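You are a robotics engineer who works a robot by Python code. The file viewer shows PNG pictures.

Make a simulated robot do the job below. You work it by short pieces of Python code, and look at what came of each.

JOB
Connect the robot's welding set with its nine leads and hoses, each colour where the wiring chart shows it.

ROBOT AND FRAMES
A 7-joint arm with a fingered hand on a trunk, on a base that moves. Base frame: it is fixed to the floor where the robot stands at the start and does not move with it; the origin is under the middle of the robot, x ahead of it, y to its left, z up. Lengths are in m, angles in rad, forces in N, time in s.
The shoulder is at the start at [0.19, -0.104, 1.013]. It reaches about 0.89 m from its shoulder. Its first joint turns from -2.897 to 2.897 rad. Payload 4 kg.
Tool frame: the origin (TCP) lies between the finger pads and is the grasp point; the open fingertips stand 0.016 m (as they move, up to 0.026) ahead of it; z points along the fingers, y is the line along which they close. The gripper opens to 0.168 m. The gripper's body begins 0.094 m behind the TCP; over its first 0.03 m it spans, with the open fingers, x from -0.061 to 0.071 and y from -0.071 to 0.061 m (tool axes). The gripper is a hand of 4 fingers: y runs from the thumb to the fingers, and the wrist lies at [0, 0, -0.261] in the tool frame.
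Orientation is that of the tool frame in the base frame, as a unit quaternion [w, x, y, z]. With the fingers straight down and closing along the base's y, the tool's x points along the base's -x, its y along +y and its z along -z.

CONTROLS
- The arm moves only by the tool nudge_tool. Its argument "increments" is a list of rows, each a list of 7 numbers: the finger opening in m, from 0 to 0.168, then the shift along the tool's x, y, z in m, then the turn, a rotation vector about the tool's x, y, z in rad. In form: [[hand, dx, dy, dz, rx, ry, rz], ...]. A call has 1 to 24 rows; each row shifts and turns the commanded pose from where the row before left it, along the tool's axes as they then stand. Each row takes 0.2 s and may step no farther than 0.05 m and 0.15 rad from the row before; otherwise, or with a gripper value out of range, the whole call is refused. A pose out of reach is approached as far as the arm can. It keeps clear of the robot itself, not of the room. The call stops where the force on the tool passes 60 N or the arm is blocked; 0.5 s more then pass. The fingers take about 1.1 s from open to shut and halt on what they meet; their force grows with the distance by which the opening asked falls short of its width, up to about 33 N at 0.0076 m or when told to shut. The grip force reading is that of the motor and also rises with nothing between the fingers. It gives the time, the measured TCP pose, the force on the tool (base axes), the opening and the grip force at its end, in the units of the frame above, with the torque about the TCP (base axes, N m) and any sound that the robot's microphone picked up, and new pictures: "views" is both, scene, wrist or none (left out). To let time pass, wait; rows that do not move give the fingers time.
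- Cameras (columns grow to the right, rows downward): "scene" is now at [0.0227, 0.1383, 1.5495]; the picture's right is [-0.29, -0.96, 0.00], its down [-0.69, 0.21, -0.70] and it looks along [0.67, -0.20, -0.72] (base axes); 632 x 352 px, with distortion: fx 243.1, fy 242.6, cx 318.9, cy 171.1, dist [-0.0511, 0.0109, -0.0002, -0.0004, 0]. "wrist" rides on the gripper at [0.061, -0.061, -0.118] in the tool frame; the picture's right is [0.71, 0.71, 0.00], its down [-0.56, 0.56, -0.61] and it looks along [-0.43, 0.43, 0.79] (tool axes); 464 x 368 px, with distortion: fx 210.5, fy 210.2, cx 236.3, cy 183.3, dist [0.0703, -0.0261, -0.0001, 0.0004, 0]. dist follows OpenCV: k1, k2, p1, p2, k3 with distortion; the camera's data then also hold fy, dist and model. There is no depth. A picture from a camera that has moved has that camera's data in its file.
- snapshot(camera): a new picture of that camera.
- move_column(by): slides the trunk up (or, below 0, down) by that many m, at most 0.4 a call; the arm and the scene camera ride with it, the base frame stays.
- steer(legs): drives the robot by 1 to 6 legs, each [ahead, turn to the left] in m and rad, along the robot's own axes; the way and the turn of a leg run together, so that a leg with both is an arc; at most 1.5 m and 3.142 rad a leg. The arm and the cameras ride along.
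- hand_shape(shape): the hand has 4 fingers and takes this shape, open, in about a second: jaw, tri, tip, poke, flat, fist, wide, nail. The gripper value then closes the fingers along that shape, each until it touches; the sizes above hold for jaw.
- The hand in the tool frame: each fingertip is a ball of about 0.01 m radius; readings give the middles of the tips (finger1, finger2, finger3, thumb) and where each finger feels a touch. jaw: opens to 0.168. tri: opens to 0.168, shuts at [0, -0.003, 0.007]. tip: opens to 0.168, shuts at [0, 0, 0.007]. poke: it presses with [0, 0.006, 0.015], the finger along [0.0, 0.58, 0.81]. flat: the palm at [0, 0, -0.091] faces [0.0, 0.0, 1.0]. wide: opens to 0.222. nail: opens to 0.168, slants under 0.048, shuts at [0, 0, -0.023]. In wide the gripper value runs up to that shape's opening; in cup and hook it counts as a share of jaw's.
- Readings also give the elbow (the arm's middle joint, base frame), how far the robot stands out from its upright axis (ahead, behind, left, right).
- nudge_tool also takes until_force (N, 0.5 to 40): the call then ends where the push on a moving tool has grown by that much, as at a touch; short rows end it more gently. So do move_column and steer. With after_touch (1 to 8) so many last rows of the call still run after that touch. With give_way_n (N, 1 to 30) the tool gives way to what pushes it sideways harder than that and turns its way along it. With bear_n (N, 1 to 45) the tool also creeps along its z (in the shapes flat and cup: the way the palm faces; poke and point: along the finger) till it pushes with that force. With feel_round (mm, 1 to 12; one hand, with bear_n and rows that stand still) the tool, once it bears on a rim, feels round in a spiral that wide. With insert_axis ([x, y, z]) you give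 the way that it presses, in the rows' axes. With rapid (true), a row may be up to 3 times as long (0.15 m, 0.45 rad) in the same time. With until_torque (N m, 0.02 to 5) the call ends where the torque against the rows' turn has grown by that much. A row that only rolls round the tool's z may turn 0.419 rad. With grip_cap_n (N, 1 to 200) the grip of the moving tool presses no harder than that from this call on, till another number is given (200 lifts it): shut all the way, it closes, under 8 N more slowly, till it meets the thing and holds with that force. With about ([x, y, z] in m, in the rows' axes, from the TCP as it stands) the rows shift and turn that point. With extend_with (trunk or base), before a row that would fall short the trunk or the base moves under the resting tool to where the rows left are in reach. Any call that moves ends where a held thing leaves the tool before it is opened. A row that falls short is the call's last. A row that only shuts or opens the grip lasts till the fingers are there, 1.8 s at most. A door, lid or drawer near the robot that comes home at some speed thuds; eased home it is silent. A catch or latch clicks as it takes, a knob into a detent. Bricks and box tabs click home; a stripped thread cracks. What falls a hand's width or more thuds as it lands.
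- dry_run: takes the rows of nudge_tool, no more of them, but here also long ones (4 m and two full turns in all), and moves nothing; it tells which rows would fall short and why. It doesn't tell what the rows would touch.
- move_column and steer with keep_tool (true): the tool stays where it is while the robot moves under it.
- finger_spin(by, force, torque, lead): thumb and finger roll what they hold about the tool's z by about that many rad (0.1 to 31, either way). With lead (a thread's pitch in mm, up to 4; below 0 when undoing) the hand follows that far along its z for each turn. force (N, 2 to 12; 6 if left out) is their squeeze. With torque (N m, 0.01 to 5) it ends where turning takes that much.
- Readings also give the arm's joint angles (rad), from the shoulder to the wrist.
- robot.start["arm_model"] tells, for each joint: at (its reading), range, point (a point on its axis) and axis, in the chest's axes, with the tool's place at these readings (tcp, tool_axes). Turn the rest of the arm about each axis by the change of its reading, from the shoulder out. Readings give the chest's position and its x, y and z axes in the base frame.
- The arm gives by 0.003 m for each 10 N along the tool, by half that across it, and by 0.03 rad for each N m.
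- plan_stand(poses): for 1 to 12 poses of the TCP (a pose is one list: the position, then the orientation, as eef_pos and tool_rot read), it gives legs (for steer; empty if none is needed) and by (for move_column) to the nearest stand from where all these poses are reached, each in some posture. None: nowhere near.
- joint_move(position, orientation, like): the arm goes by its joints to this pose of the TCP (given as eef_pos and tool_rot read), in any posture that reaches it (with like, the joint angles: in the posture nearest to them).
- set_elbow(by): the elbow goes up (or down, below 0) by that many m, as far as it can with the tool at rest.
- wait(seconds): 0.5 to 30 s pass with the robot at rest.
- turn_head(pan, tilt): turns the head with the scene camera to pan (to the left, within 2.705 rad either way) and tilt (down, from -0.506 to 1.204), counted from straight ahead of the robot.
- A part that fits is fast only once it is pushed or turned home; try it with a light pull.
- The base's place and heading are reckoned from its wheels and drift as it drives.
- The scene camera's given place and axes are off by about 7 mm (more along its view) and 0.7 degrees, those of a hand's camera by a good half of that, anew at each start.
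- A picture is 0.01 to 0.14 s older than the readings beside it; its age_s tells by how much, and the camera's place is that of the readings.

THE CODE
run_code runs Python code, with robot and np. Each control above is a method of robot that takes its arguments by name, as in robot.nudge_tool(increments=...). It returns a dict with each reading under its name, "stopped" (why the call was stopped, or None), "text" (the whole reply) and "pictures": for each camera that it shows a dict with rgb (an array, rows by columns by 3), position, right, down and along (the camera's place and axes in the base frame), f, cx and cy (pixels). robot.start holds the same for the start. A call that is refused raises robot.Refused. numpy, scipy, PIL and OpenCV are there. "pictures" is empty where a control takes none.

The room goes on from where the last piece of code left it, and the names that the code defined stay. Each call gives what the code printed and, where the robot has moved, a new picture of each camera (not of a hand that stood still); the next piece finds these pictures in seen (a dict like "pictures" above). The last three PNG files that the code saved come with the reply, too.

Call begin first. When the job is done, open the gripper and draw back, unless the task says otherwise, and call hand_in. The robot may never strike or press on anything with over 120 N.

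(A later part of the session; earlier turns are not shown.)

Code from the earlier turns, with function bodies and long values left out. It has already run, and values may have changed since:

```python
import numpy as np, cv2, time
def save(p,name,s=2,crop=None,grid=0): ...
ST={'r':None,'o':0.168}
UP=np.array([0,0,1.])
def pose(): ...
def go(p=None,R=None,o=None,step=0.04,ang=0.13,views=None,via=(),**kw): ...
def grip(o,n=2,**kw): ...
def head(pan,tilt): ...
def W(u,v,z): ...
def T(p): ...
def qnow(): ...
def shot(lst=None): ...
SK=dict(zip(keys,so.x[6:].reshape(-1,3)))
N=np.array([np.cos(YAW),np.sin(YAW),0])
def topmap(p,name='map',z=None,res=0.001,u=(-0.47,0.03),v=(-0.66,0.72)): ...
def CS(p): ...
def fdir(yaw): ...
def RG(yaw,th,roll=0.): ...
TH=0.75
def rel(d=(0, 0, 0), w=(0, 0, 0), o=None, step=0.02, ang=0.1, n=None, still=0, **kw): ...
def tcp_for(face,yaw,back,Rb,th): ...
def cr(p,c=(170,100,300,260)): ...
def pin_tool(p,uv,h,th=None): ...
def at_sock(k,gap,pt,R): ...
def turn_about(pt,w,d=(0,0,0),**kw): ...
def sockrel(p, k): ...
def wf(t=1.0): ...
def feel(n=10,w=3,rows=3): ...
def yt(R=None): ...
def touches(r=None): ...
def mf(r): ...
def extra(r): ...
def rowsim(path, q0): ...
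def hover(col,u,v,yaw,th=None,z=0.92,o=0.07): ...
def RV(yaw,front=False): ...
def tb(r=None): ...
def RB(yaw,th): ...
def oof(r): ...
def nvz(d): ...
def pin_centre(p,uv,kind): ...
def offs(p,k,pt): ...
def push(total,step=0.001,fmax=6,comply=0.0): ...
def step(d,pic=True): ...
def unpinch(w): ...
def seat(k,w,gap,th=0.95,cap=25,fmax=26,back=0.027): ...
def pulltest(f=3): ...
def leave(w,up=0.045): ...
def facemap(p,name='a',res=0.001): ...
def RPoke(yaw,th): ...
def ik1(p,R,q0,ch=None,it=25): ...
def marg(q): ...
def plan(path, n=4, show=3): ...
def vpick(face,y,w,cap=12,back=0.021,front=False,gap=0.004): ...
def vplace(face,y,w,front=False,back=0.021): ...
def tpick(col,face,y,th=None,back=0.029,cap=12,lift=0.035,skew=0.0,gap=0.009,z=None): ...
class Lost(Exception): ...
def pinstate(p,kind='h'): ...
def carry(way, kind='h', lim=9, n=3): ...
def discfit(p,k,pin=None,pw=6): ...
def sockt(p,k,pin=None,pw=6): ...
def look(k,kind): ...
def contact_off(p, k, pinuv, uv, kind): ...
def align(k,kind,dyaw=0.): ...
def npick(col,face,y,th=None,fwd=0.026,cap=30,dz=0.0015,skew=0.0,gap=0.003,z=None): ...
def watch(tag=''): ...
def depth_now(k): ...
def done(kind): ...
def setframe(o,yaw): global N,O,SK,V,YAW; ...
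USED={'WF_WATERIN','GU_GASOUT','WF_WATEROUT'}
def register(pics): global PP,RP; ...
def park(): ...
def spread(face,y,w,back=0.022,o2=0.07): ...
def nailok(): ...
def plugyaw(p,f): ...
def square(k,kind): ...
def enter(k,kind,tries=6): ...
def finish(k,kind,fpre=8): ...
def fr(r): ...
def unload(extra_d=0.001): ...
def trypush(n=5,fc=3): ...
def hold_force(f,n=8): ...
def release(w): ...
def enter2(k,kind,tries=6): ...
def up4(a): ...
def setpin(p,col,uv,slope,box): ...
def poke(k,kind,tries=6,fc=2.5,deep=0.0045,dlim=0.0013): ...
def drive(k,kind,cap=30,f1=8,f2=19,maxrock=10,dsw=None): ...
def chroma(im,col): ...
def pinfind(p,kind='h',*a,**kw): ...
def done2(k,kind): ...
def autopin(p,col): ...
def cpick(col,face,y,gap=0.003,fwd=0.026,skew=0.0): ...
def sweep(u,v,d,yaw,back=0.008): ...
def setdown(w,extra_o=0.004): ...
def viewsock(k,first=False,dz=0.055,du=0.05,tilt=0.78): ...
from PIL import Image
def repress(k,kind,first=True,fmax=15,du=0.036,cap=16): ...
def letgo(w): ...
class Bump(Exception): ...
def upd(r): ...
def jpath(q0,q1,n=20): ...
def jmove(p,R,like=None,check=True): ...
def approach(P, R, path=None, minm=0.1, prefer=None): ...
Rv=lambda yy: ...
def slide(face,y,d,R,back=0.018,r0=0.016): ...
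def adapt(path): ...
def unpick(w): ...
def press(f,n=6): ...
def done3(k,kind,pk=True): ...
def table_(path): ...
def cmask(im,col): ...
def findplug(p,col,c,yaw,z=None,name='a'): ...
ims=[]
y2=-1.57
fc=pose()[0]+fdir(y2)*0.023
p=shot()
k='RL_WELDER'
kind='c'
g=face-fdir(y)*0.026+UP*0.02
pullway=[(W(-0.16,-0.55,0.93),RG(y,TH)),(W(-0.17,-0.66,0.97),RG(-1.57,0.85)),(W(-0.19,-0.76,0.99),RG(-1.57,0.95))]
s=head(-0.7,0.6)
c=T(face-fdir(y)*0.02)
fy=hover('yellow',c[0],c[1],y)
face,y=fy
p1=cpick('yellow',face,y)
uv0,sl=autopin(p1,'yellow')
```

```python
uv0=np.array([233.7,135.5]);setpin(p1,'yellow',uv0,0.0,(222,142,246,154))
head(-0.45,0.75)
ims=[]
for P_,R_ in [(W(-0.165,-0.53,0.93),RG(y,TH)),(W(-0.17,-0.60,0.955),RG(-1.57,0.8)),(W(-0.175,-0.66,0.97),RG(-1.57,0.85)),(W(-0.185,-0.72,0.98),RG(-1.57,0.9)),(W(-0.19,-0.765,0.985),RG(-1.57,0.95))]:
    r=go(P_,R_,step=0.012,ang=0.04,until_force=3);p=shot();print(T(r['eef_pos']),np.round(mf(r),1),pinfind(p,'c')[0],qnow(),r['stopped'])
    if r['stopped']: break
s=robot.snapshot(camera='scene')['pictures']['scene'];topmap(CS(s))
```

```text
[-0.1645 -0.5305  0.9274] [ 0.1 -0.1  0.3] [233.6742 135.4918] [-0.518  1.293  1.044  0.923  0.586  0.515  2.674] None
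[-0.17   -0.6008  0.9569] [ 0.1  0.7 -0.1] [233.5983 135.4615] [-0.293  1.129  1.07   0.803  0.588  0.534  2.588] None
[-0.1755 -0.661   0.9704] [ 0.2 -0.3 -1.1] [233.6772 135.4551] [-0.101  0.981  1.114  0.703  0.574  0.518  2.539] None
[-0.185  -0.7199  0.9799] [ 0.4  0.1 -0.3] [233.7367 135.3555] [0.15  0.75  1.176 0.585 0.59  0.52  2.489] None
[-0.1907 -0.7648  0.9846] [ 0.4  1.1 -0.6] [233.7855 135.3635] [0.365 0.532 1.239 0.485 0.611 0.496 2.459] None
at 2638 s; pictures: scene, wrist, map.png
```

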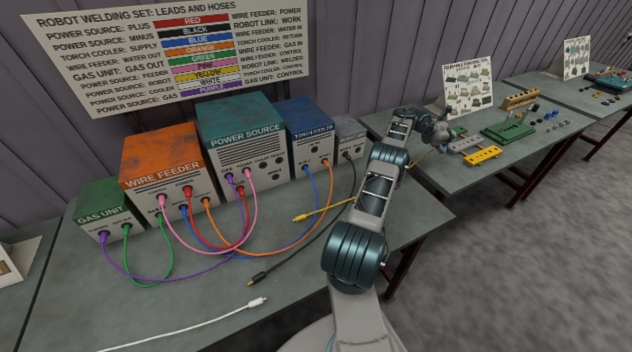

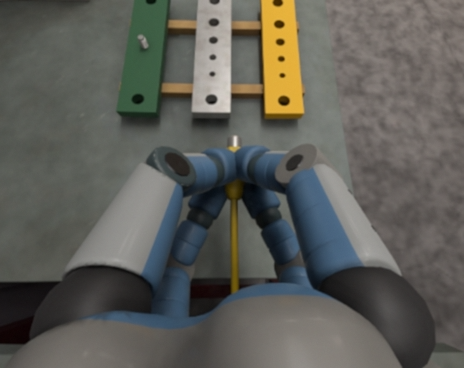

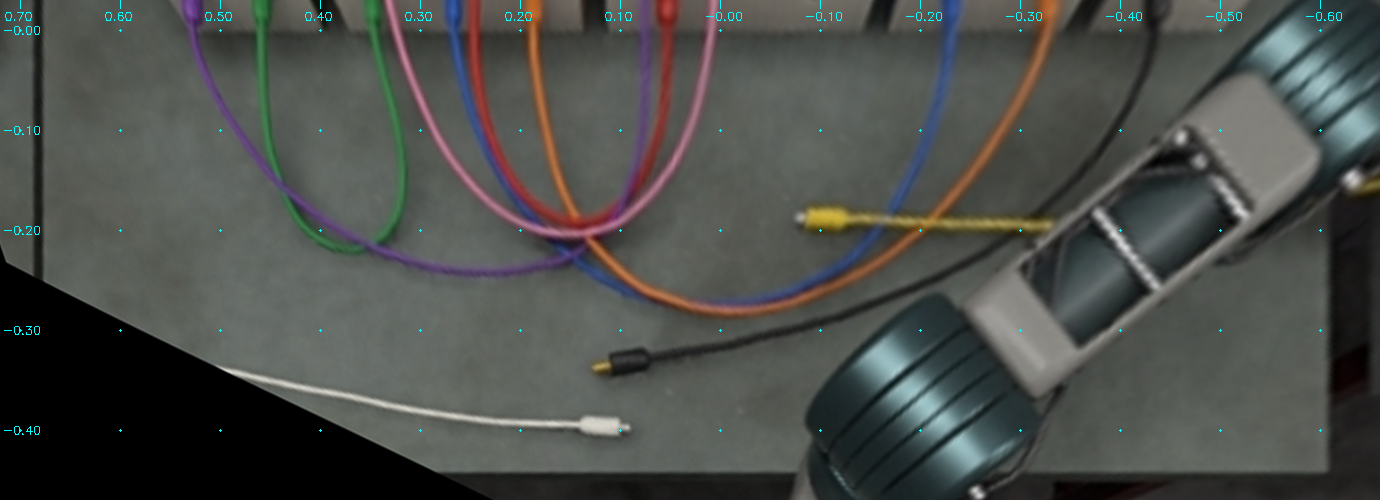

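```python
ST['h']=-0.0197
pt=pin_centre(shot(),uv0,kind);R1=RG(0,0.78);P=at_sock(k,0.022,pt,R1);print(T(P))
way=[(W(-0.25,-0.72,0.98),RG(-1.25,0.88)),(W(-0.26,-0.63,0.96),RG(-0.9,0.8)),(W(-0.20,-0.545,0.94),RG(-0.45,0.78)),(W(-0.12,-0.485,0.93),RG(-0.12,0.78)),(P,R1)]
p=carry(way,kind,lim=3);print(qnow())
save(p,'b',4,crop=(160,60,310,230))
s=robot.snapshot(camera='scene')['pictures']['scene'];topmap(CS(s))
```

```text
[-0.0582 -0.4676  0.924 ]
   at [-0.2491 -0.7201  0.98  ] -1.25 pin [234.1 135.4] r [0.0196, 0.0215] [-0.  -0.2 -0.2] q7 2.358
   at [-0.253  -0.6747  0.9706] -1.08 pin [234.2 135.4] r [0.0196, 0.0215] [-0.1 -0.3 -0.4] q7 2.262
   at [-0.2611 -0.6297  0.9593] -0.89 pin [234.2 135.5] r [0.0196, 0.0215] [ 0.  -0.1 -0. ] q7 2.152
   at [-0.2297 -0.5869  0.9499] -0.67 pin [234.3 135.5] r [0.0196, 0.0215] [-0.2 -0.1 -0.5] q7 2.049
   at [-0.2013 -0.5455  0.9403] -0.45 pin [234.4 135.7] r [0.0196, 0.021] [-0.1 -0.7 -0.3] q7 1.944
   at [-0.1203 -0.4854  0.9281] -0.13 pin [234.  135.6] r [0.0196, 0.021] [-0.2 -0.6 -0.2] q7 1.869
   at [-0.0578 -0.4683  0.9248] 0.0 pin [233.6 135.7] r [0.0196, 0.021] [ 0.1 -0.4 -0.2] q7 1.915
[-0.155  1.349  1.122  0.836 -0.913  0.602  1.915]
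at 2653 s; pictures: scene, wrist, b.png, map.png
```

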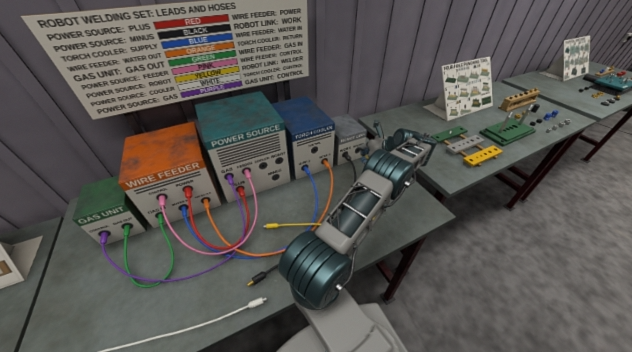

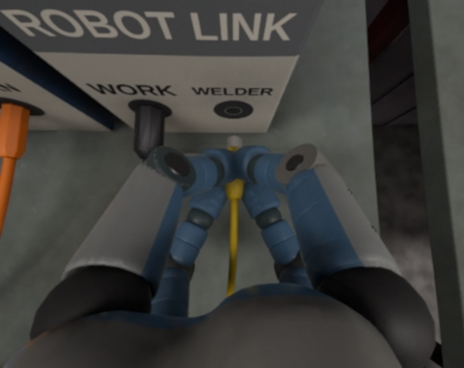

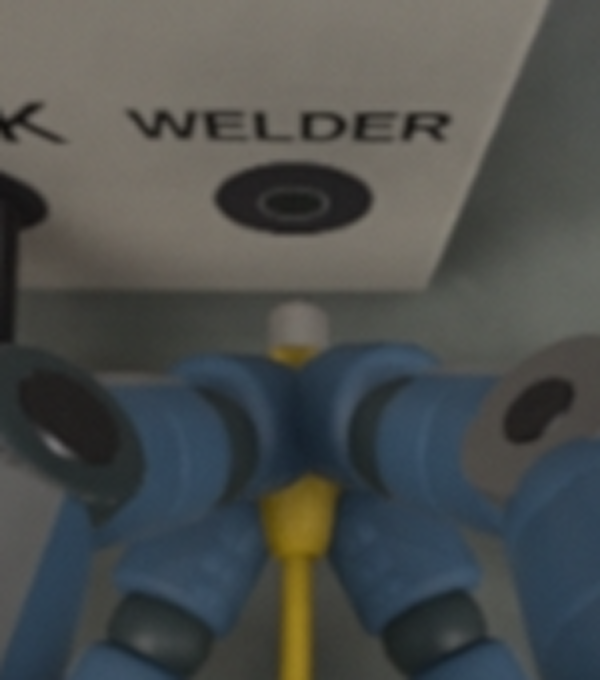

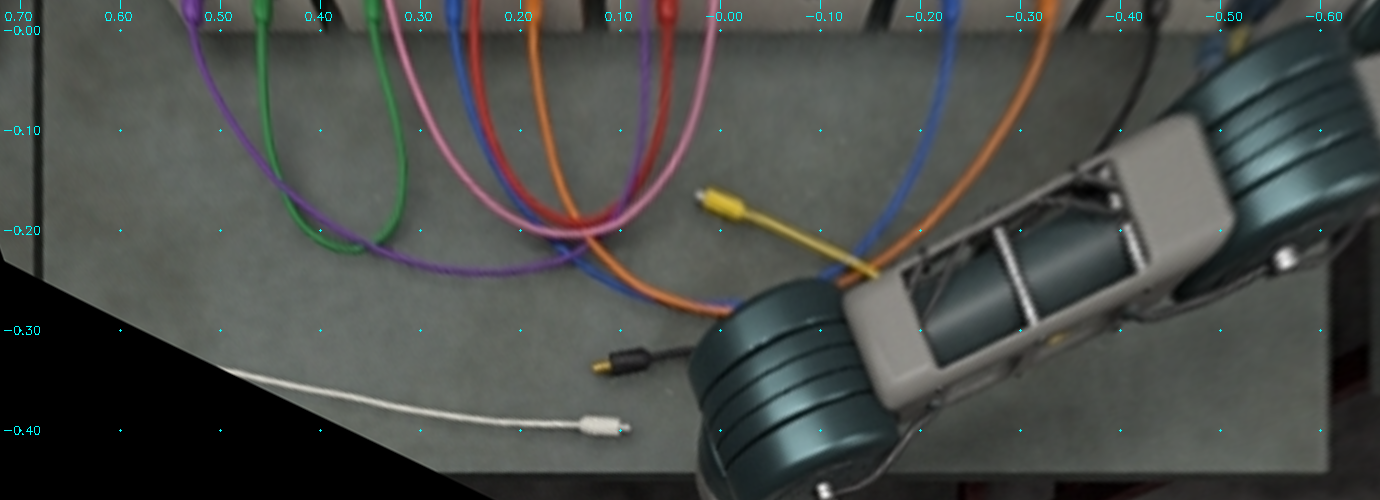

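```python
ST['pin']['uv']=ST['pin']['uv']+[0.4,0];ST['guard']=False
ok=enter2(k,kind,4);print(ok,T(pose()[0]),ST['z0'],yt(),qnow())
if ok:
    ok=drive(k,kind,cap=22,maxrock=5,dsw=0.0045);print(ok)
    p=shot();save(p,'b',5,crop=(180,90,290,220))
    if ok: s=done3(k,kind)
```

```text
far [0.0227 0.0008 0.0004] 348 [234.1 135.7]
 near [ 0.0044 -0.0012  0.0002] 251 [234.  135.5] [-0.1659 -0.2549 -0.3   ]
  [ 0.0026 -0.0001  0.0009] yaw -0.002
  try 0 moved 0.004 [-0.0346 -0.4667  0.9254] F [-2.5 -0.2  0.6] depth -0.0001 off [0.02 1.11] pin-hole [ 0.01 -1.68] 292
  try 1 moved 0.005 [-0.0337 -0.469   0.9266] F [-4.   0.6  1.2] depth 0.0019 off [ 0.21 -6.48] pin-hole [ 0.25 -4.82] 190
True [-0.0337 -0.469   0.9266] 0.923 (1.7232704431501246e-05, 0.7736016670016262, 0.001185933094700697) [-0.108  1.248  1.136  0.785 -0.888  0.609  1.962]
   [-7.3  0.7  1.7] [-0.0329 -0.4672  0.9274] dep 0.0024 [ 0.     0.771 -0.   ] r [0.0196, 0.0212] [] 
     rock [-0.   -0.04 -0.  ] [-6.5  0.6  0.9] []
   [-8.6  1.9  1.2] [-0.0333 -0.4687  0.9249] dep 0.0036 [ 0.001  0.808 -0.003] r [0.0196, 0.0212] [] 
     rock [-0.   -0.04 -0.  ] [-8.1  1.5  0.8] []
   [-8.1  1.5  0.8] [-0.0325 -0.4685  0.9254] dep 0.0035 [-0.     0.849 -0.004] r [0.0196, 0.0212] [] 
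     rock [-0.   -0.04 -0.  ] [-6.   0.6  1. ] []
   [-8.2  1.7  0.4] [-0.0325 -0.4688  0.9227] dep 0.0048 [-0.003  0.885 -0.002] r [0.0196, 0.0212] [] 
   [-14.8   1.2  -0.2] [-0.031  -0.4674  0.9242] dep 0.0057 [-0.     0.886 -0.003] r [0.0196, 0.0212] [] 
   [-18.2   1.5   0.1] [-0.0301 -0.4687  0.9233] dep 0.0116 [-0.003  0.887 -0.001] r [0.0196, 0.0212] [] 
     rock [0.    0.    0.035] [-12.3   0.6  -1.4] []
   [-20.1   2.2  -1.6] [-0.0265 -0.469   0.9215] dep 0.0116 [ 0.031  0.885 -0.008] r [0.0196, 0.0212] [] 
     rock [ 0.    0.   -0.07] [-17.8   0.2  -0.2] []
   [-19.    1.4  -1.6] [-0.0253 -0.4674  0.9222] dep 0.0123 [-0.035  0.884 -0.007] r [0.0196, 0.0212] [] 
False
at 2701 s; pictures: scene, wrist, a.png, b.png
```

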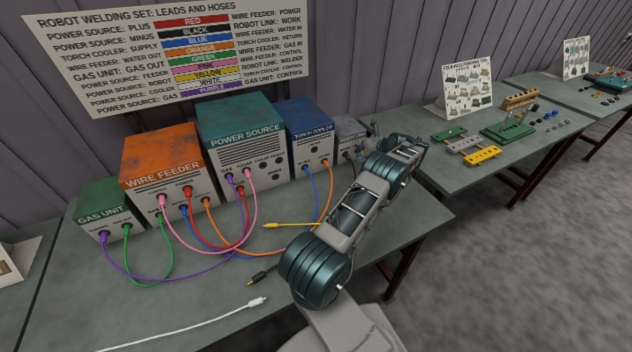

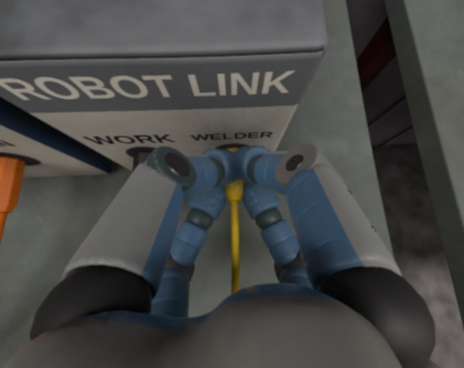

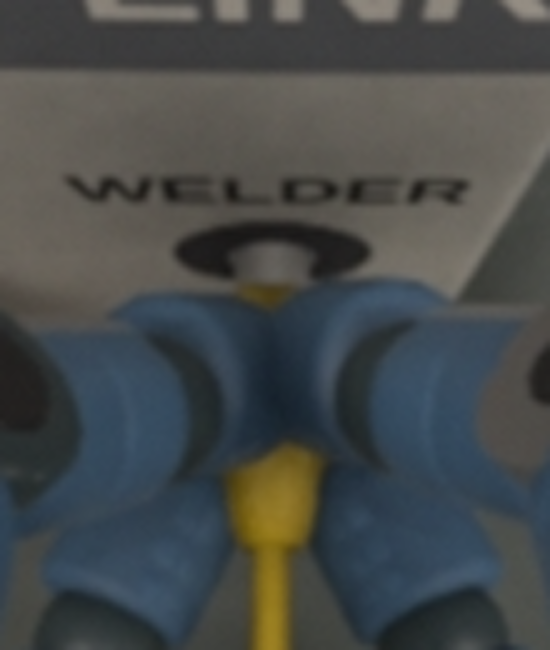

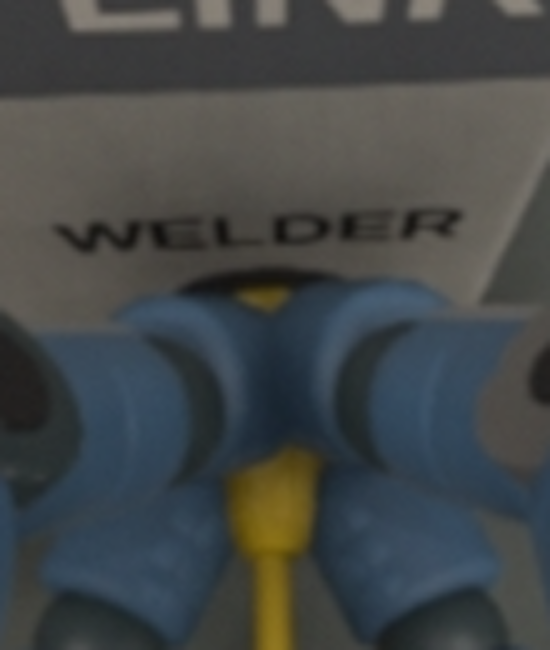

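```python
r=rel(-N*0.002,still=2);turn_about(ST['pt']-pose()[1].T@N*0.006,UP*0.035,ang=0.02);r=rel(still=2);print(fr(r),yt())
ST['guard']=False;press(14,3);pulltest(4.5);print('depth under pull',depth_now(k));press(11);letgo(0.018);USED.add(k)
im=viewsock(k);Image.fromarray(im).save('a.png');ST['guard']=True
s=park()
```

```text
[-17.2   2.   -1. ] (-0.006069872499955485, 0.8917390195811234, -0.002975735882516575)
  press [-17.2   2.   -1. ] [-0.027  -0.4681  0.9212] []
   pull [-0.0272 -0.468   0.9214] [-9.5 -1.4 -2.4] []
   pull [-0.0273 -0.4681  0.9212] [-0.3 -3.6 -0.7] []
   pull [-0.0275 -0.468   0.9212] [ 2.2 -3.  -0.5] []
   pull [-0.0278 -0.4677  0.9213] [ 4.8 -2.4 -0.5] []
depth under pull 0.009601256530809309
  press [-11.4   1.3   0.2] [-0.0269 -0.468   0.9216] []
  soft [-2.6 -0.6  0.9] 3.7
  rel [-1.4 -1.3  1.6] 0.1
  rel [-0.3  0.2  0.3]
  rel [ 0.5 -0.5  0.6]
  T [-0.0451 -0.4658  0.9536] F [-0.4889  1.1537 -0.4   ] o 0.0473 gf 0.0 r [0.0328, 0.0332, 0.033, 0.0323] touch [None, None, None, None] [] 
  jpath umax -0.16 zmin 1.129
at 2729 s; pictures: scene, wrist, a.png, map.png
```

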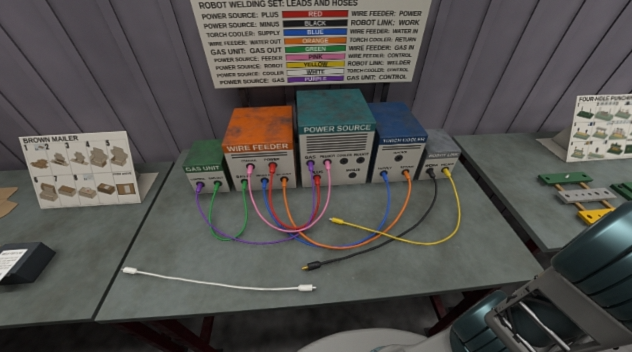

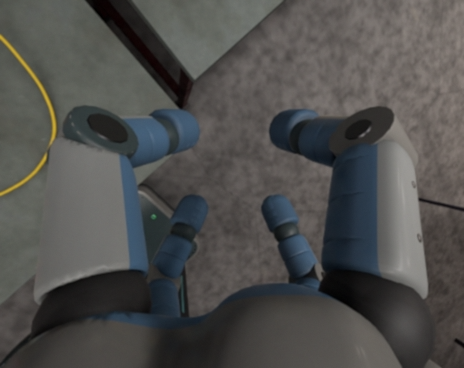

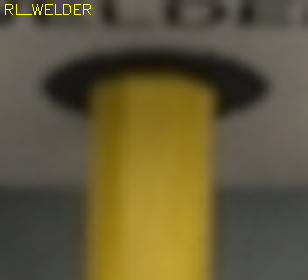

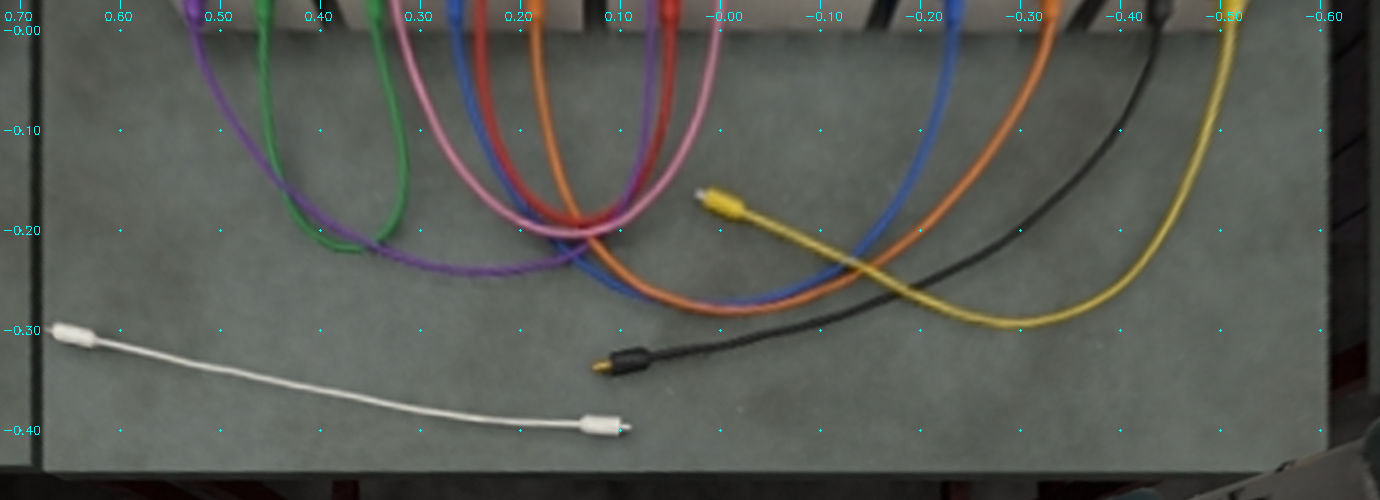

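```python
y=1.17;face=W(-0.166,0.014,0.859)
g=face-fdir(y)*0.022;g[2]=0.94
for fr_ in (False,True):
    path=[(g,RV(y,fr_)),(g-UP*0.07,RV(y,fr_)),(W(-0.28,-0.01,0.93),RV(1.45,fr_)),(W(-0.385,-0.005,0.867),RV(1.65,fr_))]
    print(fr_);o=plan([(g+UP*0.12-N*0.06,RV(y,fr_))]+path,show=2)
    if o[0][0]>0.2: break
approach(g+UP*0.12-N*0.06,RV(y,fr_),path)
go(g,o=0.06);rel(still=2)
p=shot();save(p,'b',2)
fy=findplug(p,'yellow',face-fdir(y)*0.02,y,z=0.859);print(fy and (T(fy[0]),fy[1]),fr_)
```

```text
False
  plan 0.23 [ 1.4  -1.9   0.43  1.23  0.    1.48 -1.47] [ 1.4  -2.13  0.26  2.22  0.    0.66 -1.71]
  plan 0.23 [ 1.2  -1.71  0.29  1.43  0.    1.42 -1.45] [ 1.2  -1.98  0.18  2.34  0.    0.62 -1.66]
  posture 0.23 [ 1.2  -1.71  0.29  1.43  0.    1.42 -1.45] [ 1.2  -1.98  0.18  2.34  0.    0.62 -1.66]
  jpath umax -0.186 zmin 1.06
plug [-0.1671  0.0188  0.859 ] yaw 1.177 len 0.0478 w 0.0189
(array([-0.1671,  0.0188,  0.859 ]), 1.1768953033879632) False
at 2735 s; pictures: scene, wrist, b.png, a.png
```

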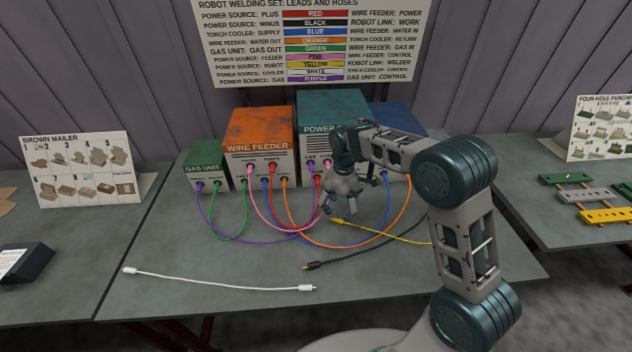

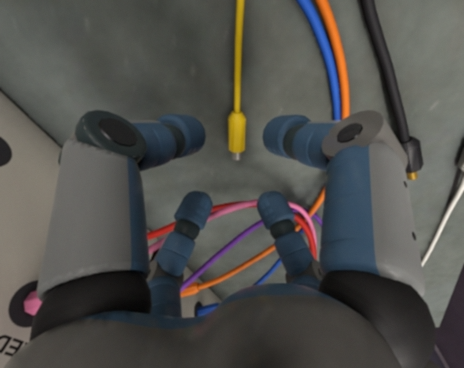

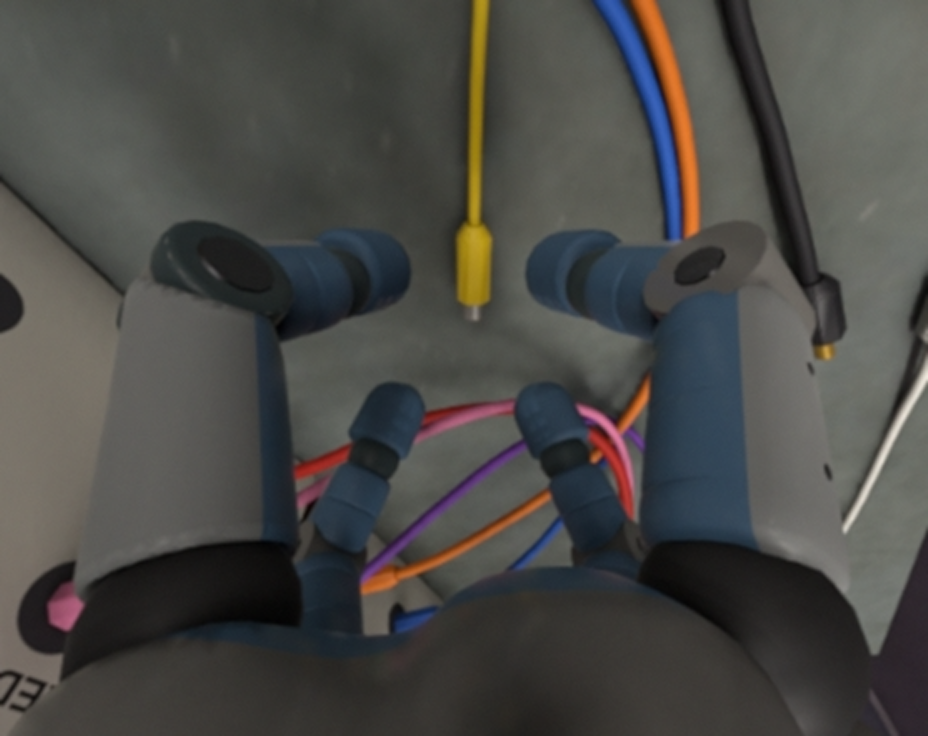

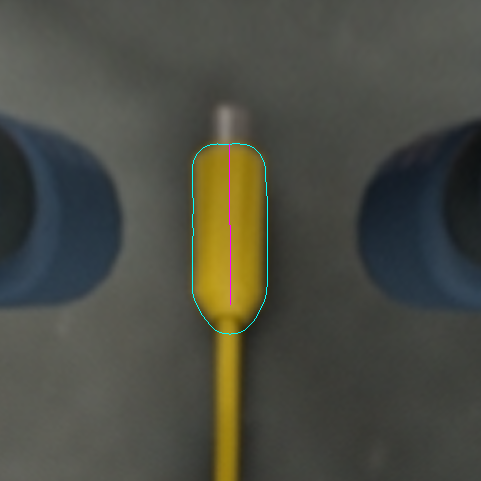

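```python
face,y=fy;ST['guard']=True
vpick(face,y,0.018,cap=13,back=0.023,gap=0.002)
for P_,yy in [(W(-0.19,-0.012,0.95),1.25),(W(-0.29,-0.005,0.96),1.5),(W(-0.38,-0.005,0.93),1.68)]:
    r=go(P_,RV(yy),step=0.015,ang=0.06,until_force=3);tb()
setdown(0.018)
s=park()
```

```text
T [-0.1772 -0.003   0.8686] F [0.5369 0.3489 0.8   ] o 0.034 gf 0.1 r [0.0263, 0.0277, 0.0272, 0.0263] touch [[0.0281, -0.0025, 0.0178], None, None, None] [] stopped in row 7: the force on the tool changed by as much a
  T [-0.1754 -0.0029  0.8684] F [-0.2219 -0.0082  0.75  ] o 0.0247 gf 12.9 r [0.0209, 0.0208, 0.0218, 0.0208] touch [[0.0158, -0.0039, 0.0072], [-0.0058, 0.0173, 0.0055], [-0.0157, 0.0052, 0.0067], [0.0041, -0.0157, 0.0059]] [] 
  T [-0.1763 -0.0026  0.8974] F [ 0.1892 -0.1192  0.2   ] o 0.0247 gf 13.5 r [0.0209, 0.0208, 0.0218, 0.0208] touch [[0.0157, -0.0041, 0.0075], [-0.0048, 0.0169, 0.0065], [-0.0159, 0.0054, 0.0065], [0.004, -0.0164, 0.0053]] [] 
  T [-0.1893 -0.0126  0.9501] F [ 0.2297 -0.7261 -1.1   ] o 0.0247 gf 12.9 r [0.0209, 0.0208, 0.0218, 0.0208] touch [[0.0156, -0.0048, 0.0069], [-0.0053, 0.016, 0.0063], [-0.016, 0.0054, 0.0069], [0.0042, -0.0155, 0.006]] [] 
  T [-0.2897 -0.0041  0.9599] F [ 1.0247  0.2002 -0.6   ] o 0.0234 gf 9.3 r [0.0199, 0.0208, 0.0211, 0.0193] touch [[0.013, -0.0007, 0.0082], [-0.0048, 0.0171, 0.0069], [-0.016, 0.0055, 0.0066], [0.0017, -0.0132, 0.0075]] [] 
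  T [-0.3805 -0.0052  0.9307] F [-0.5676  0.3576  0.1   ] o 0.0221 gf 12.8 r [0.0188, 0.0208, 0.0208, 0.0193] touch [[0.0133, -0.0016, 0.008], [-0.005, 0.0161, 0.0064], [-0.0162, 0.0045, 0.0057], [0.0006, -0.0133, 0.0079]] [] 
  T [-0.3806 -0.0056  0.8689] F [-0.6278  0.7655  1.1   ] o 0.023 gf 12.6 r [0.0193, 0.0208, 0.0208, 0.0193] touch [[0.0126, -0.0004, 0.0079], [-0.0048, 0.0163, 0.0073], [-0.017, 0.0045, 0.0061], [0.0008, -0.0134, 0.008]] [] stopped in row 9: the force on the tool changed by as much a
  jpath umax -0.261 zmin 1.128
at 2767 s; pictures: scene, wrist, map.png
```

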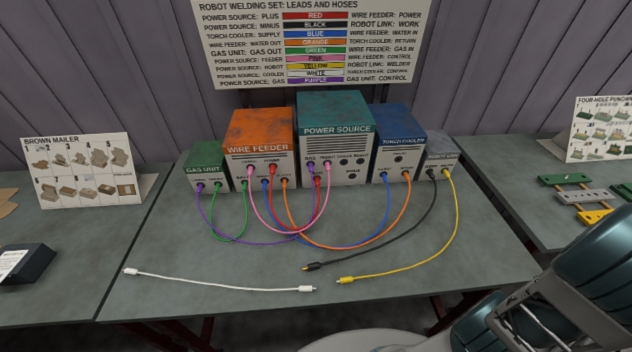

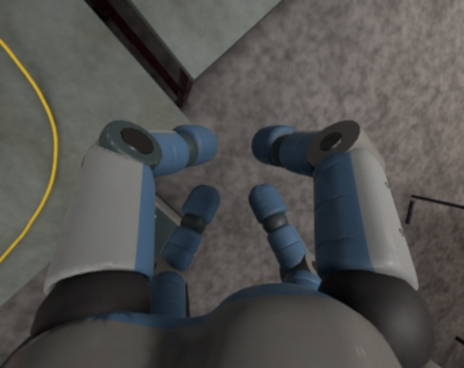

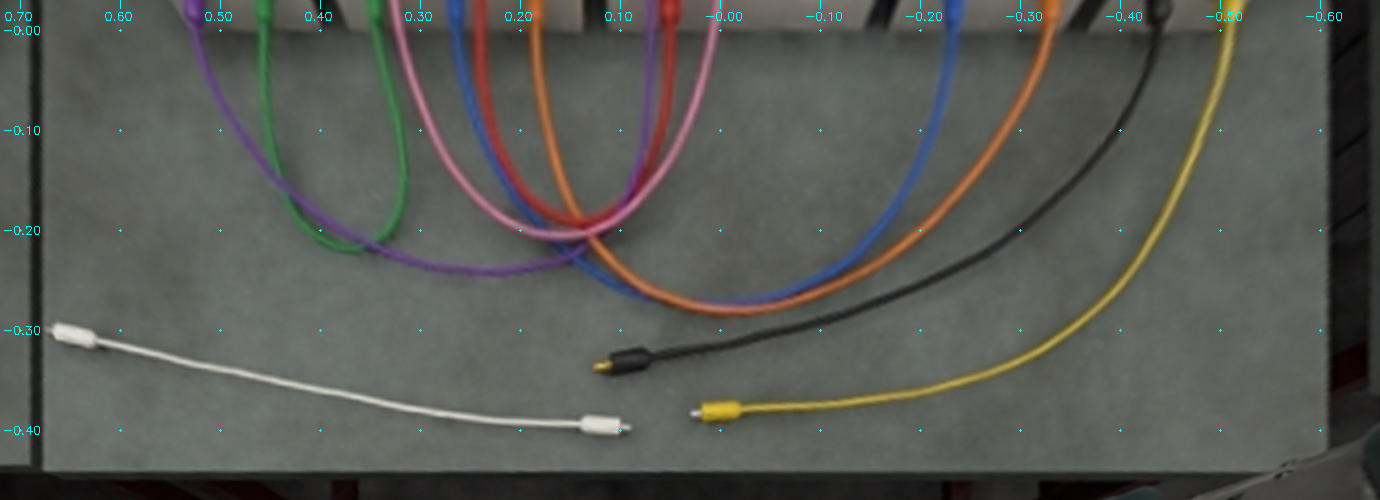

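```python
k='PS_MINUS';kind='p';y=1.75;face=W(-0.334,0.11,0.861)
g=face-fdir(y)*0.023+UP*0.02
way=[(W(-0.315,0.07,0.92),RG(1.55,TH)),(W(-0.25,0.005,0.94),RG(1.05,0.8)),(W(-0.175,-0.06,0.94),RG(0.5,0.85)),(W(-0.11,-0.083,0.93),RG(0.12,0.87))]
path=[(g,RG(y,TH))]+way+[(SK[k]-N*0.025+UP*0.015,RG(0,0.92))]
o=plan([(g+UP*0.13,RG(y,TH))]+path,show=4)
approach(g+UP*0.13,RG(y,TH),path)
c=T(face-fdir(y)*0.02);fy=hover('black',c[0],c[1],y);face,y=fy
```

```text
plan 0.33 [ 1.6  -1.77  0.42  1.76 -1.02  0.65  1.55] [ 1.6  -1.95  0.77  1.59  0.27 -0.1   2.6 ]
  plan 0.21 [-0.8   1.67  0.17  2.2  -1.26  1.21  0.85] [-0.8   1.39  0.52  2.1  -0.48 -0.27  1.83]
  plan 0.19 [ 1.4  -1.59  0.31  1.94 -0.98  0.61  1.5 ] [ 1.4  -1.78  0.68  1.77  0.3  -0.18  2.64]
  plan 0.11 [-1.    1.85  0.3   2.02 -1.36  1.21  0.97] [-1.    1.6   0.6   1.94 -0.48 -0.2   1.86]
  posture 0.33 [ 1.6  -1.77  0.42  1.76 -1.02  0.65  1.55] [ 1.6  -1.95  0.77  1.59  0.27 -0.1   2.6 ]
  jpath umax -0.181 zmin 1.011
plug [-0.3347  0.1101  0.861 ] yaw 1.791
at 2772 s; pictures: scene, wrist, a.png
```

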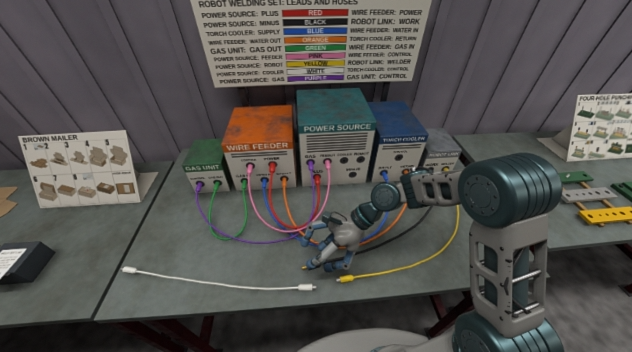

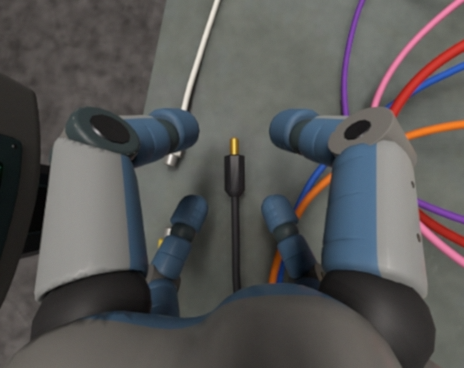

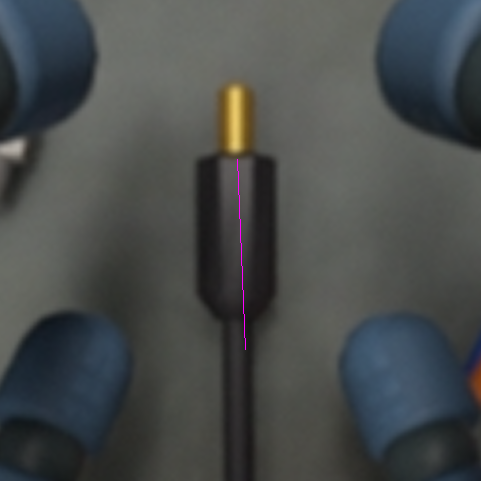

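```python
y=1.762;ST['guard']=True
p=npick('black',face,y,fwd=0.023,cap=25)
grip(0.0,2,grip_cap_n=18);p0=watch('table')
rel(UP*0.012,step=0.004,still=3);tb();p1=watch('lift')
save(np.hstack([cr(x,(180,110,290,230)) for x in (p0,p1)]),'a',4)
ST['h']=-0.0208
pt=pin_centre(p1,pinfind(p1)[0],kind);print(pt)
R1=RG(0,0.86);P=at_sock(k,0.022,pt,R1);print(T(P))
p=carry(way+[(P,R1)],kind,lim=99);print(qnow())
save(p,'b',4,crop=(160,60,310,230))
```

```text
plug [-0.3352  0.11    0.861 ] yaw 1.782
  T [-0.3311  0.0896  0.8792] F [ 0.4091 -0.9448  0.4   ] o 0.0412 gf 0.2 r [0.0294, 0.0292, 0.0289, 0.0301] touch [None, None, [-0.0298, 0.0059, 0.0169], None] [] stopped in row 9: the force on the tool changed by as much a
  T [-0.3304  0.0877  0.8801] F [-0.0835 -0.0319 -0.11  ] o 0.0092 gf 25.4 r [0.0099, 0.0229, 0.0217, 0.0047] touch [None, [-0.0039, 0.0184, 0.0041], [-0.0178, 0.0044, 0.005], None] [] 
   table [-0.3304  0.0878  0.8803] pin [234.7 131. ] r [0.0236, 0.0229] [[-0.0042, 0.0192, 0.0061], [-0.0181, 0.004, 0.0054]] 18.8
  T [-0.3302  0.0878  0.8938] F [ 0.2456  0.1466 -0.61  ] o 0.0086 gf 18.2 r [0.0108, 0.0236, 0.0229, 0.0047] touch [None, [-0.0044, 0.0191, 0.0059], [-0.0175, 0.0036, 0.0046], None] [] 
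   lift [-0.3301  0.0878  0.8938] pin [234.8 131.2] r [0.0236, 0.0229] [[-0.0041, 0.0191, 0.0063], [-0.0183, 0.0044, 0.0054]] 17.9
[ 0.0113 -0.0104  0.0427]
[-0.0643 -0.084   0.9226]
   at [-0.3155  0.0693  0.9205] 1.56 pin [234.7 131.1] r [0.0236, 0.0229] [ 0.1  0.  -1. ] q7 1.29
   at [-0.2834  0.0371  0.9279] 1.3 pin [234.3 131.1] r [0.0236, 0.0229] [-0.2 -0.3 -0.7] q7 1.407
   at [-0.2495  0.0066  0.9412] 1.05 pin [234.8 131. ] r [0.0236, 0.0229] [ 0.2  0.4 -0.7] q7 1.555
   at [-0.212  -0.0267  0.9417] 0.77 pin [234.7 130.9] r [0.0236, 0.0229] [ 0.2  0.6 -0.9] q7 1.744
   at [-0.1747 -0.0591  0.9392] 0.5 pin [234.7 131.3] r [0.0236, 0.0229] [ 0.3  0.2 -0.4] q7 2.033
   at [-0.1424 -0.0726  0.9337] 0.3 pin [234.6 131.4] r [0.0236, 0.0229] [ 0.2  0.3 -0.6] q7 2.306
   at [-0.1116 -0.083   0.9292] 0.13 pin [234.7 131.4] r [0.0236, 0.0229] [-0.   0.1 -0.8] q7 2.581
   at [-0.0637 -0.0858  0.9254] -0.01 pin [234.7 131.6] r [0.0236, 0.0229] [ 0.5 -0.5 -0.6] q7 2.719
[ 1.086 -1.51   0.417  2.154  0.328 -0.234  2.719]
at 2800 s; pictures: scene, wrist, a.png, b.png
```

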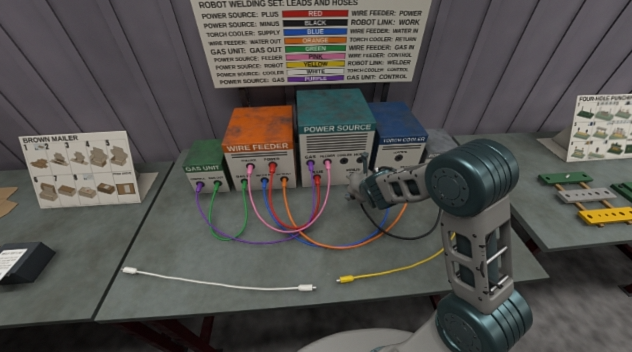

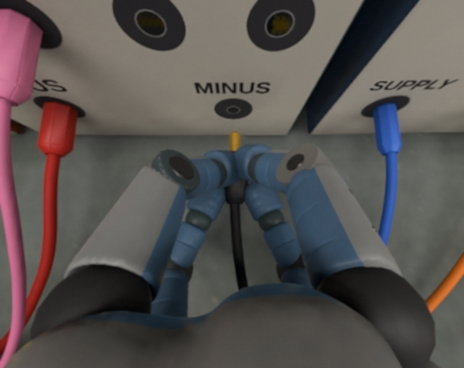

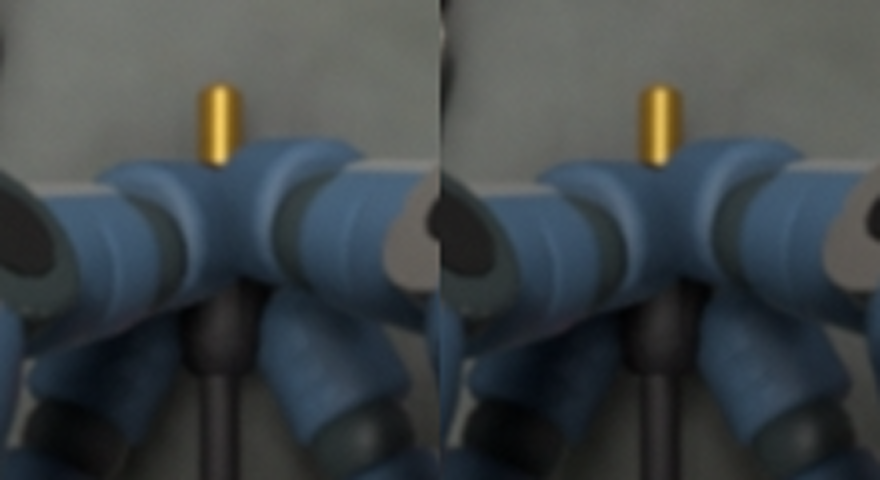

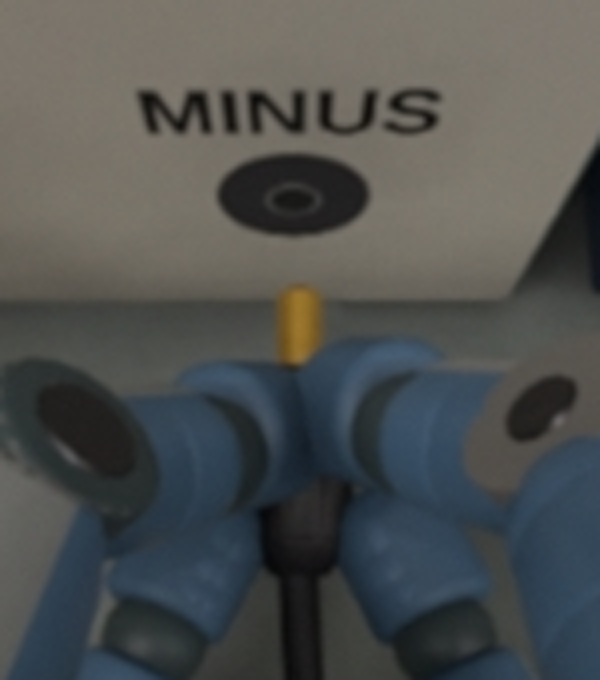

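```python
_snap0=globals().get('_snap0',robot.snapshot)
def _snap(**kw):
    r=_snap0(**kw)
    if 'heard' in r.get('text',''): print('   [snapshot reply]',[l for l in r['text'].split('\n') if 'heard' in l])
    return r
try: robot.snapshot=lambda camera: _snap(camera=camera)
except Exception as e: print(e)
ST['guard']=False
ok=enter2(k,kind,5);print(ok,T(pose()[0]),ST['z0'],yt())
if ok:
    ok=drive(k,kind,cap=30,f1=9,f2=20,maxrock=6);print(ok)
    p=shot();save(p,'b',5,crop=(180,90,290,220))
    if ok: s=done3(k,kind)
```

```text
far [ 0.0228  0.0015 -0.003 ] 361 [234.7 131.6]
 near [ 0.0043 -0.0014  0.0009] 278 [234.8 131.3] [-0.0219 -0.0179 -0.84  ]
  [ 0.0014 -0.0001  0.0015] yaw -0.061
  try 0 moved 0.003 [-0.0403 -0.0845  0.9204] F [-4.6  0.5  0.8] depth -0.0 off [0.18 3.87] pin-hole [0.23 0.02] 344
  try 1 moved 0.007 [-0.0372 -0.0846  0.9233] F [-3.8  0.1  0.7] depth 0.0048 off [0.33 0.23] pin-hole [ 0.43 -1.85] 286
True [-0.0372 -0.0846  0.9234] 0.9209 (-0.008763397140793846, 0.8632402540524196, 0.0009958385428474783)
   [-4.5 -0.   0.3] [-0.0318 -0.083   0.9241] dep 0.0097 [-0.005  0.862 -0.001] r [0.0226, 0.0225] [] 
   [-9.3 -0.1  1.1] [-0.0292 -0.0843  0.9231] dep 0.0121 [-0.004  0.857  0.   ] r [0.0226, 0.0225] [] 
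   [-17.3   0.    1.4] [-0.0267 -0.0834  0.9244] dep 0.0143 [-0.004  0.852  0.   ] r [0.0226, 0.0225] [] 
   [-16.1   0.1   0.2] [-0.0236 -0.0839  0.9245] dep 0.0184 [-0.003  0.851 -0.   ] r [0.0226, 0.0225] ['heard: snap'] 
True
  press [-14.2   0.2   0.1] [-0.0235 -0.0839  0.9245] []
   pull [-0.024  -0.0839  0.9242] [-4.3 -1.3 -0.9] []
   pull [-0.0242 -0.0839  0.9266] [ 1.1  0.7 -2.8] []
   pull [-0.0244 -0.0839  0.9265] [ 3.2  0.5 -1.6] []
  press [-10.    1.4   2.1] [-0.0237 -0.0838  0.9263] []
  soft [-2.3  0.2  1. ] 3.1
  rel [-0.2 -0.9  3.4] 0.0
  rel [-1.1 -0.3  1. ]
  rel [ 0.8 -0.9  1.2]
  T [-0.0417 -0.0849  0.9608] F [-0.2395  0.6266  0.4   ] o 0.0519 gf 0.0 r [0.0365, 0.0363, 0.0349, 0.0363] touch [None, None, None, None] [] 
  off by [ 0.0017 -0.0004 -0.0039] 0.0
  jpath umax -0.151 zmin 1.126
at 2862 s; pictures: scene, wrist, b.png, a.png, map.png
```

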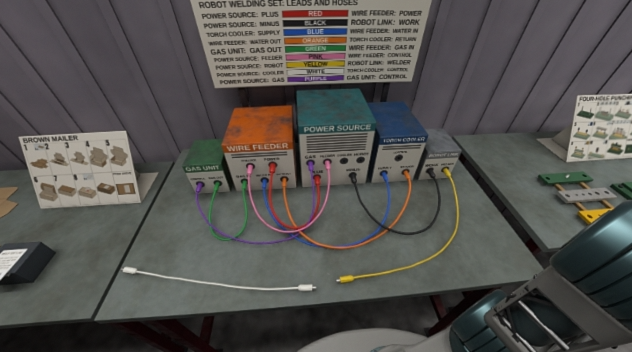

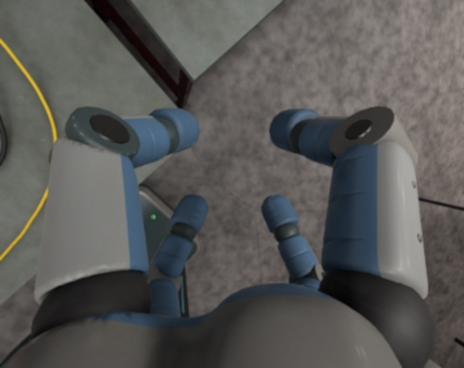

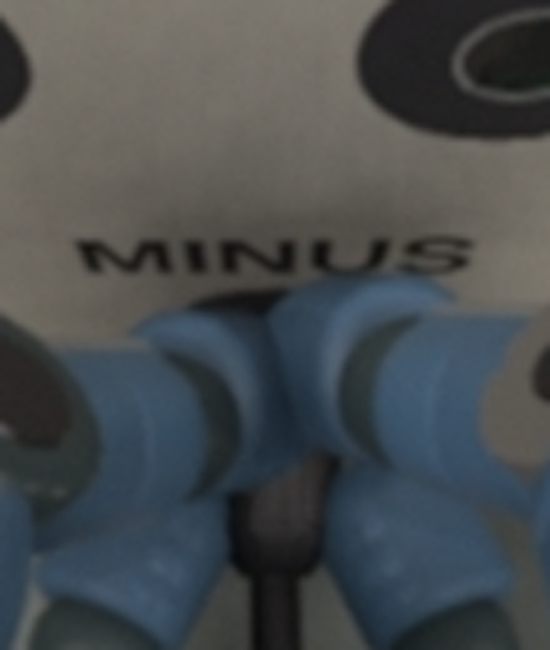

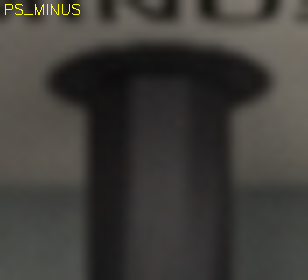

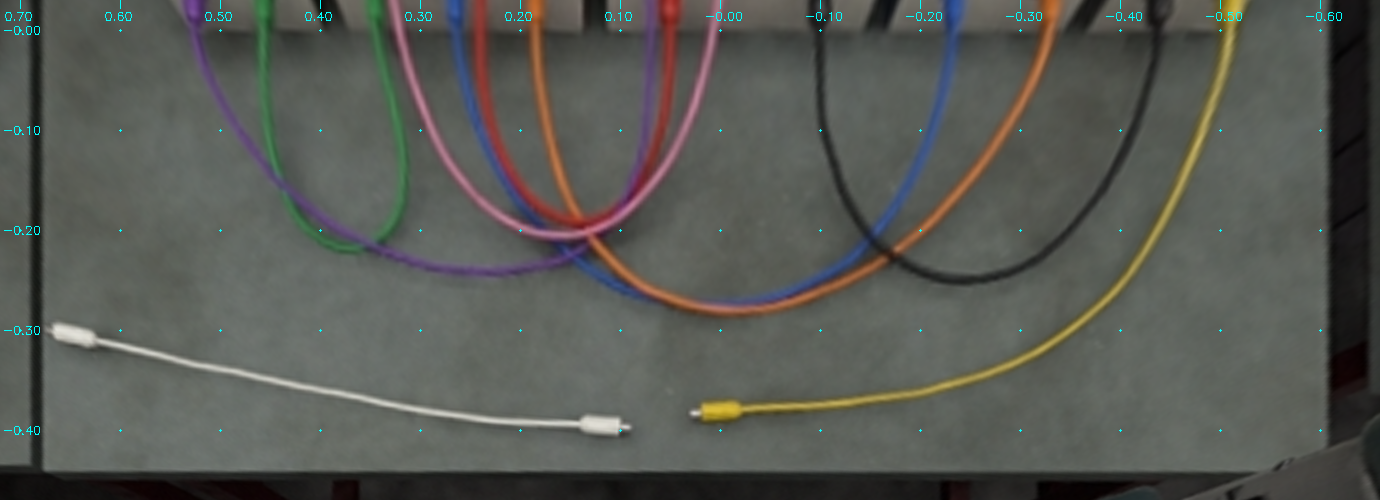

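```python
k='PS_ROBOT';kind='c';y=1.66;face=W(-0.382,0.018,0.859)
g=face-fdir(y)*0.026+UP*0.02
way=[(W(-0.365,-0.015,0.925),RG(1.5,TH)),(W(-0.29,-0.055,0.96),RG(1.05,TH)),(W(-0.195,-0.09,0.99),RG(0.5,0.77)),(W(-0.115,-0.105,1.0),RG(0.12,0.78))]
path=[(g,RG(y,TH))]+way+[(SK[k]-N*0.025+UP*0.018,RG(0,0.8))]
o=plan([(g+UP*0.12,RG(y,TH))]+path,show=3)
approach(g+UP*0.12,RG(y,TH),path)
c=T(face-fdir(y)*0.02);fy=hover('yellow',c[0],c[1],y);face,y=fy
ST['guard']=True
p1=cpick('yellow',face,y);uv0,sl=autopin(p1,'yellow');print(sl,ST['h'])
```

```text
plan 0.21 [ 1.6  -1.47  0.16  2.19 -1.02  0.68  1.28] [ 1.6  -1.87  0.61  1.44  0.2   0.3   2.48]
  plan 0.2 [-0.6   1.86  0.13  2.25 -1.11  1.41  0.47] [-0.6   1.17  0.23  2.05 -0.4   0.14  1.99]
  plan 0.2 [-0.8   2.04  0.28  2.08 -1.27  1.4   0.66] [-0.8   1.4   0.33  1.9  -0.43  0.19  1.99]
  posture 0.21 [ 1.6  -1.47  0.16  2.19 -1.02  0.68  1.28] [ 1.6  -1.87  0.61  1.44  0.2   0.3   2.48]
  jpath umax -0.259 zmin 0.999
plug [-0.3829  0.0199  0.859 ] yaw 1.655 len 0.0433 w 0.018
plug [-0.3833  0.0209  0.859 ] yaw 1.654 len 0.0433 w 0.018
  T [-0.3804 -0.0044  0.8792] F [0.935  0.3095 0.9   ] o 0.0339 gf 0.0 r [0.0266, 0.026, 0.0261, 0.027] touch [None, [-0.0061, 0.0263, 0.0182], None, None] [] stopped in row 10: the force on the tool changed by as much 
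  T [-0.3795 -0.0039  0.8796] F [-0.009   0.0109 -0.03  ] o 0.0083 gf 21.8 r [0.0099, 0.021, 0.02, 0.0065] touch [None, [-0.0048, 0.0172, 0.006], [-0.016, 0.0056, 0.0054], None] [] 
  T [-0.3795 -0.0039  0.8796] F [-0.0067 -0.2707  0.12  ] o 0.0087 gf 17.9 r [0.0099, 0.021, 0.02, 0.0071] touch [None, [-0.004, 0.0188, 0.0058], [-0.0156, 0.0043, 0.0059], None] [] stopped in row 2: the held thing left the tool; the commande
Traceback (most recent call last):
  File "code221", line 9, in <module>
    p1=cpick('yellow',face,y);uv0,sl=autopin(p1,'yellow');print(sl,ST['h'])
  File "code151", line 13, in cpick
    grip(0.0,2,grip_cap_n=17);tb()
    ~~~~^^^^^^^^^^^^^^^^^^^^^
  File "code166", line 4, in upd
    r=_upd0(r);s_=r.get('stopped') or ''
  File "code74", line 5, in upd
    if r.get('stopped') and 'left the tool' in r['stopped'] and ST.get('guard',True): tb(r); raise Lost(r['stopped'])
                                                                                             ^^^^^^^^^^^^^^^^^^^^^^^^
Lost: stopped in row 2: the held thing left the tool; the commanded pose is now the measured one
at 2877 s; pictures: scene, wrist, a.png
```

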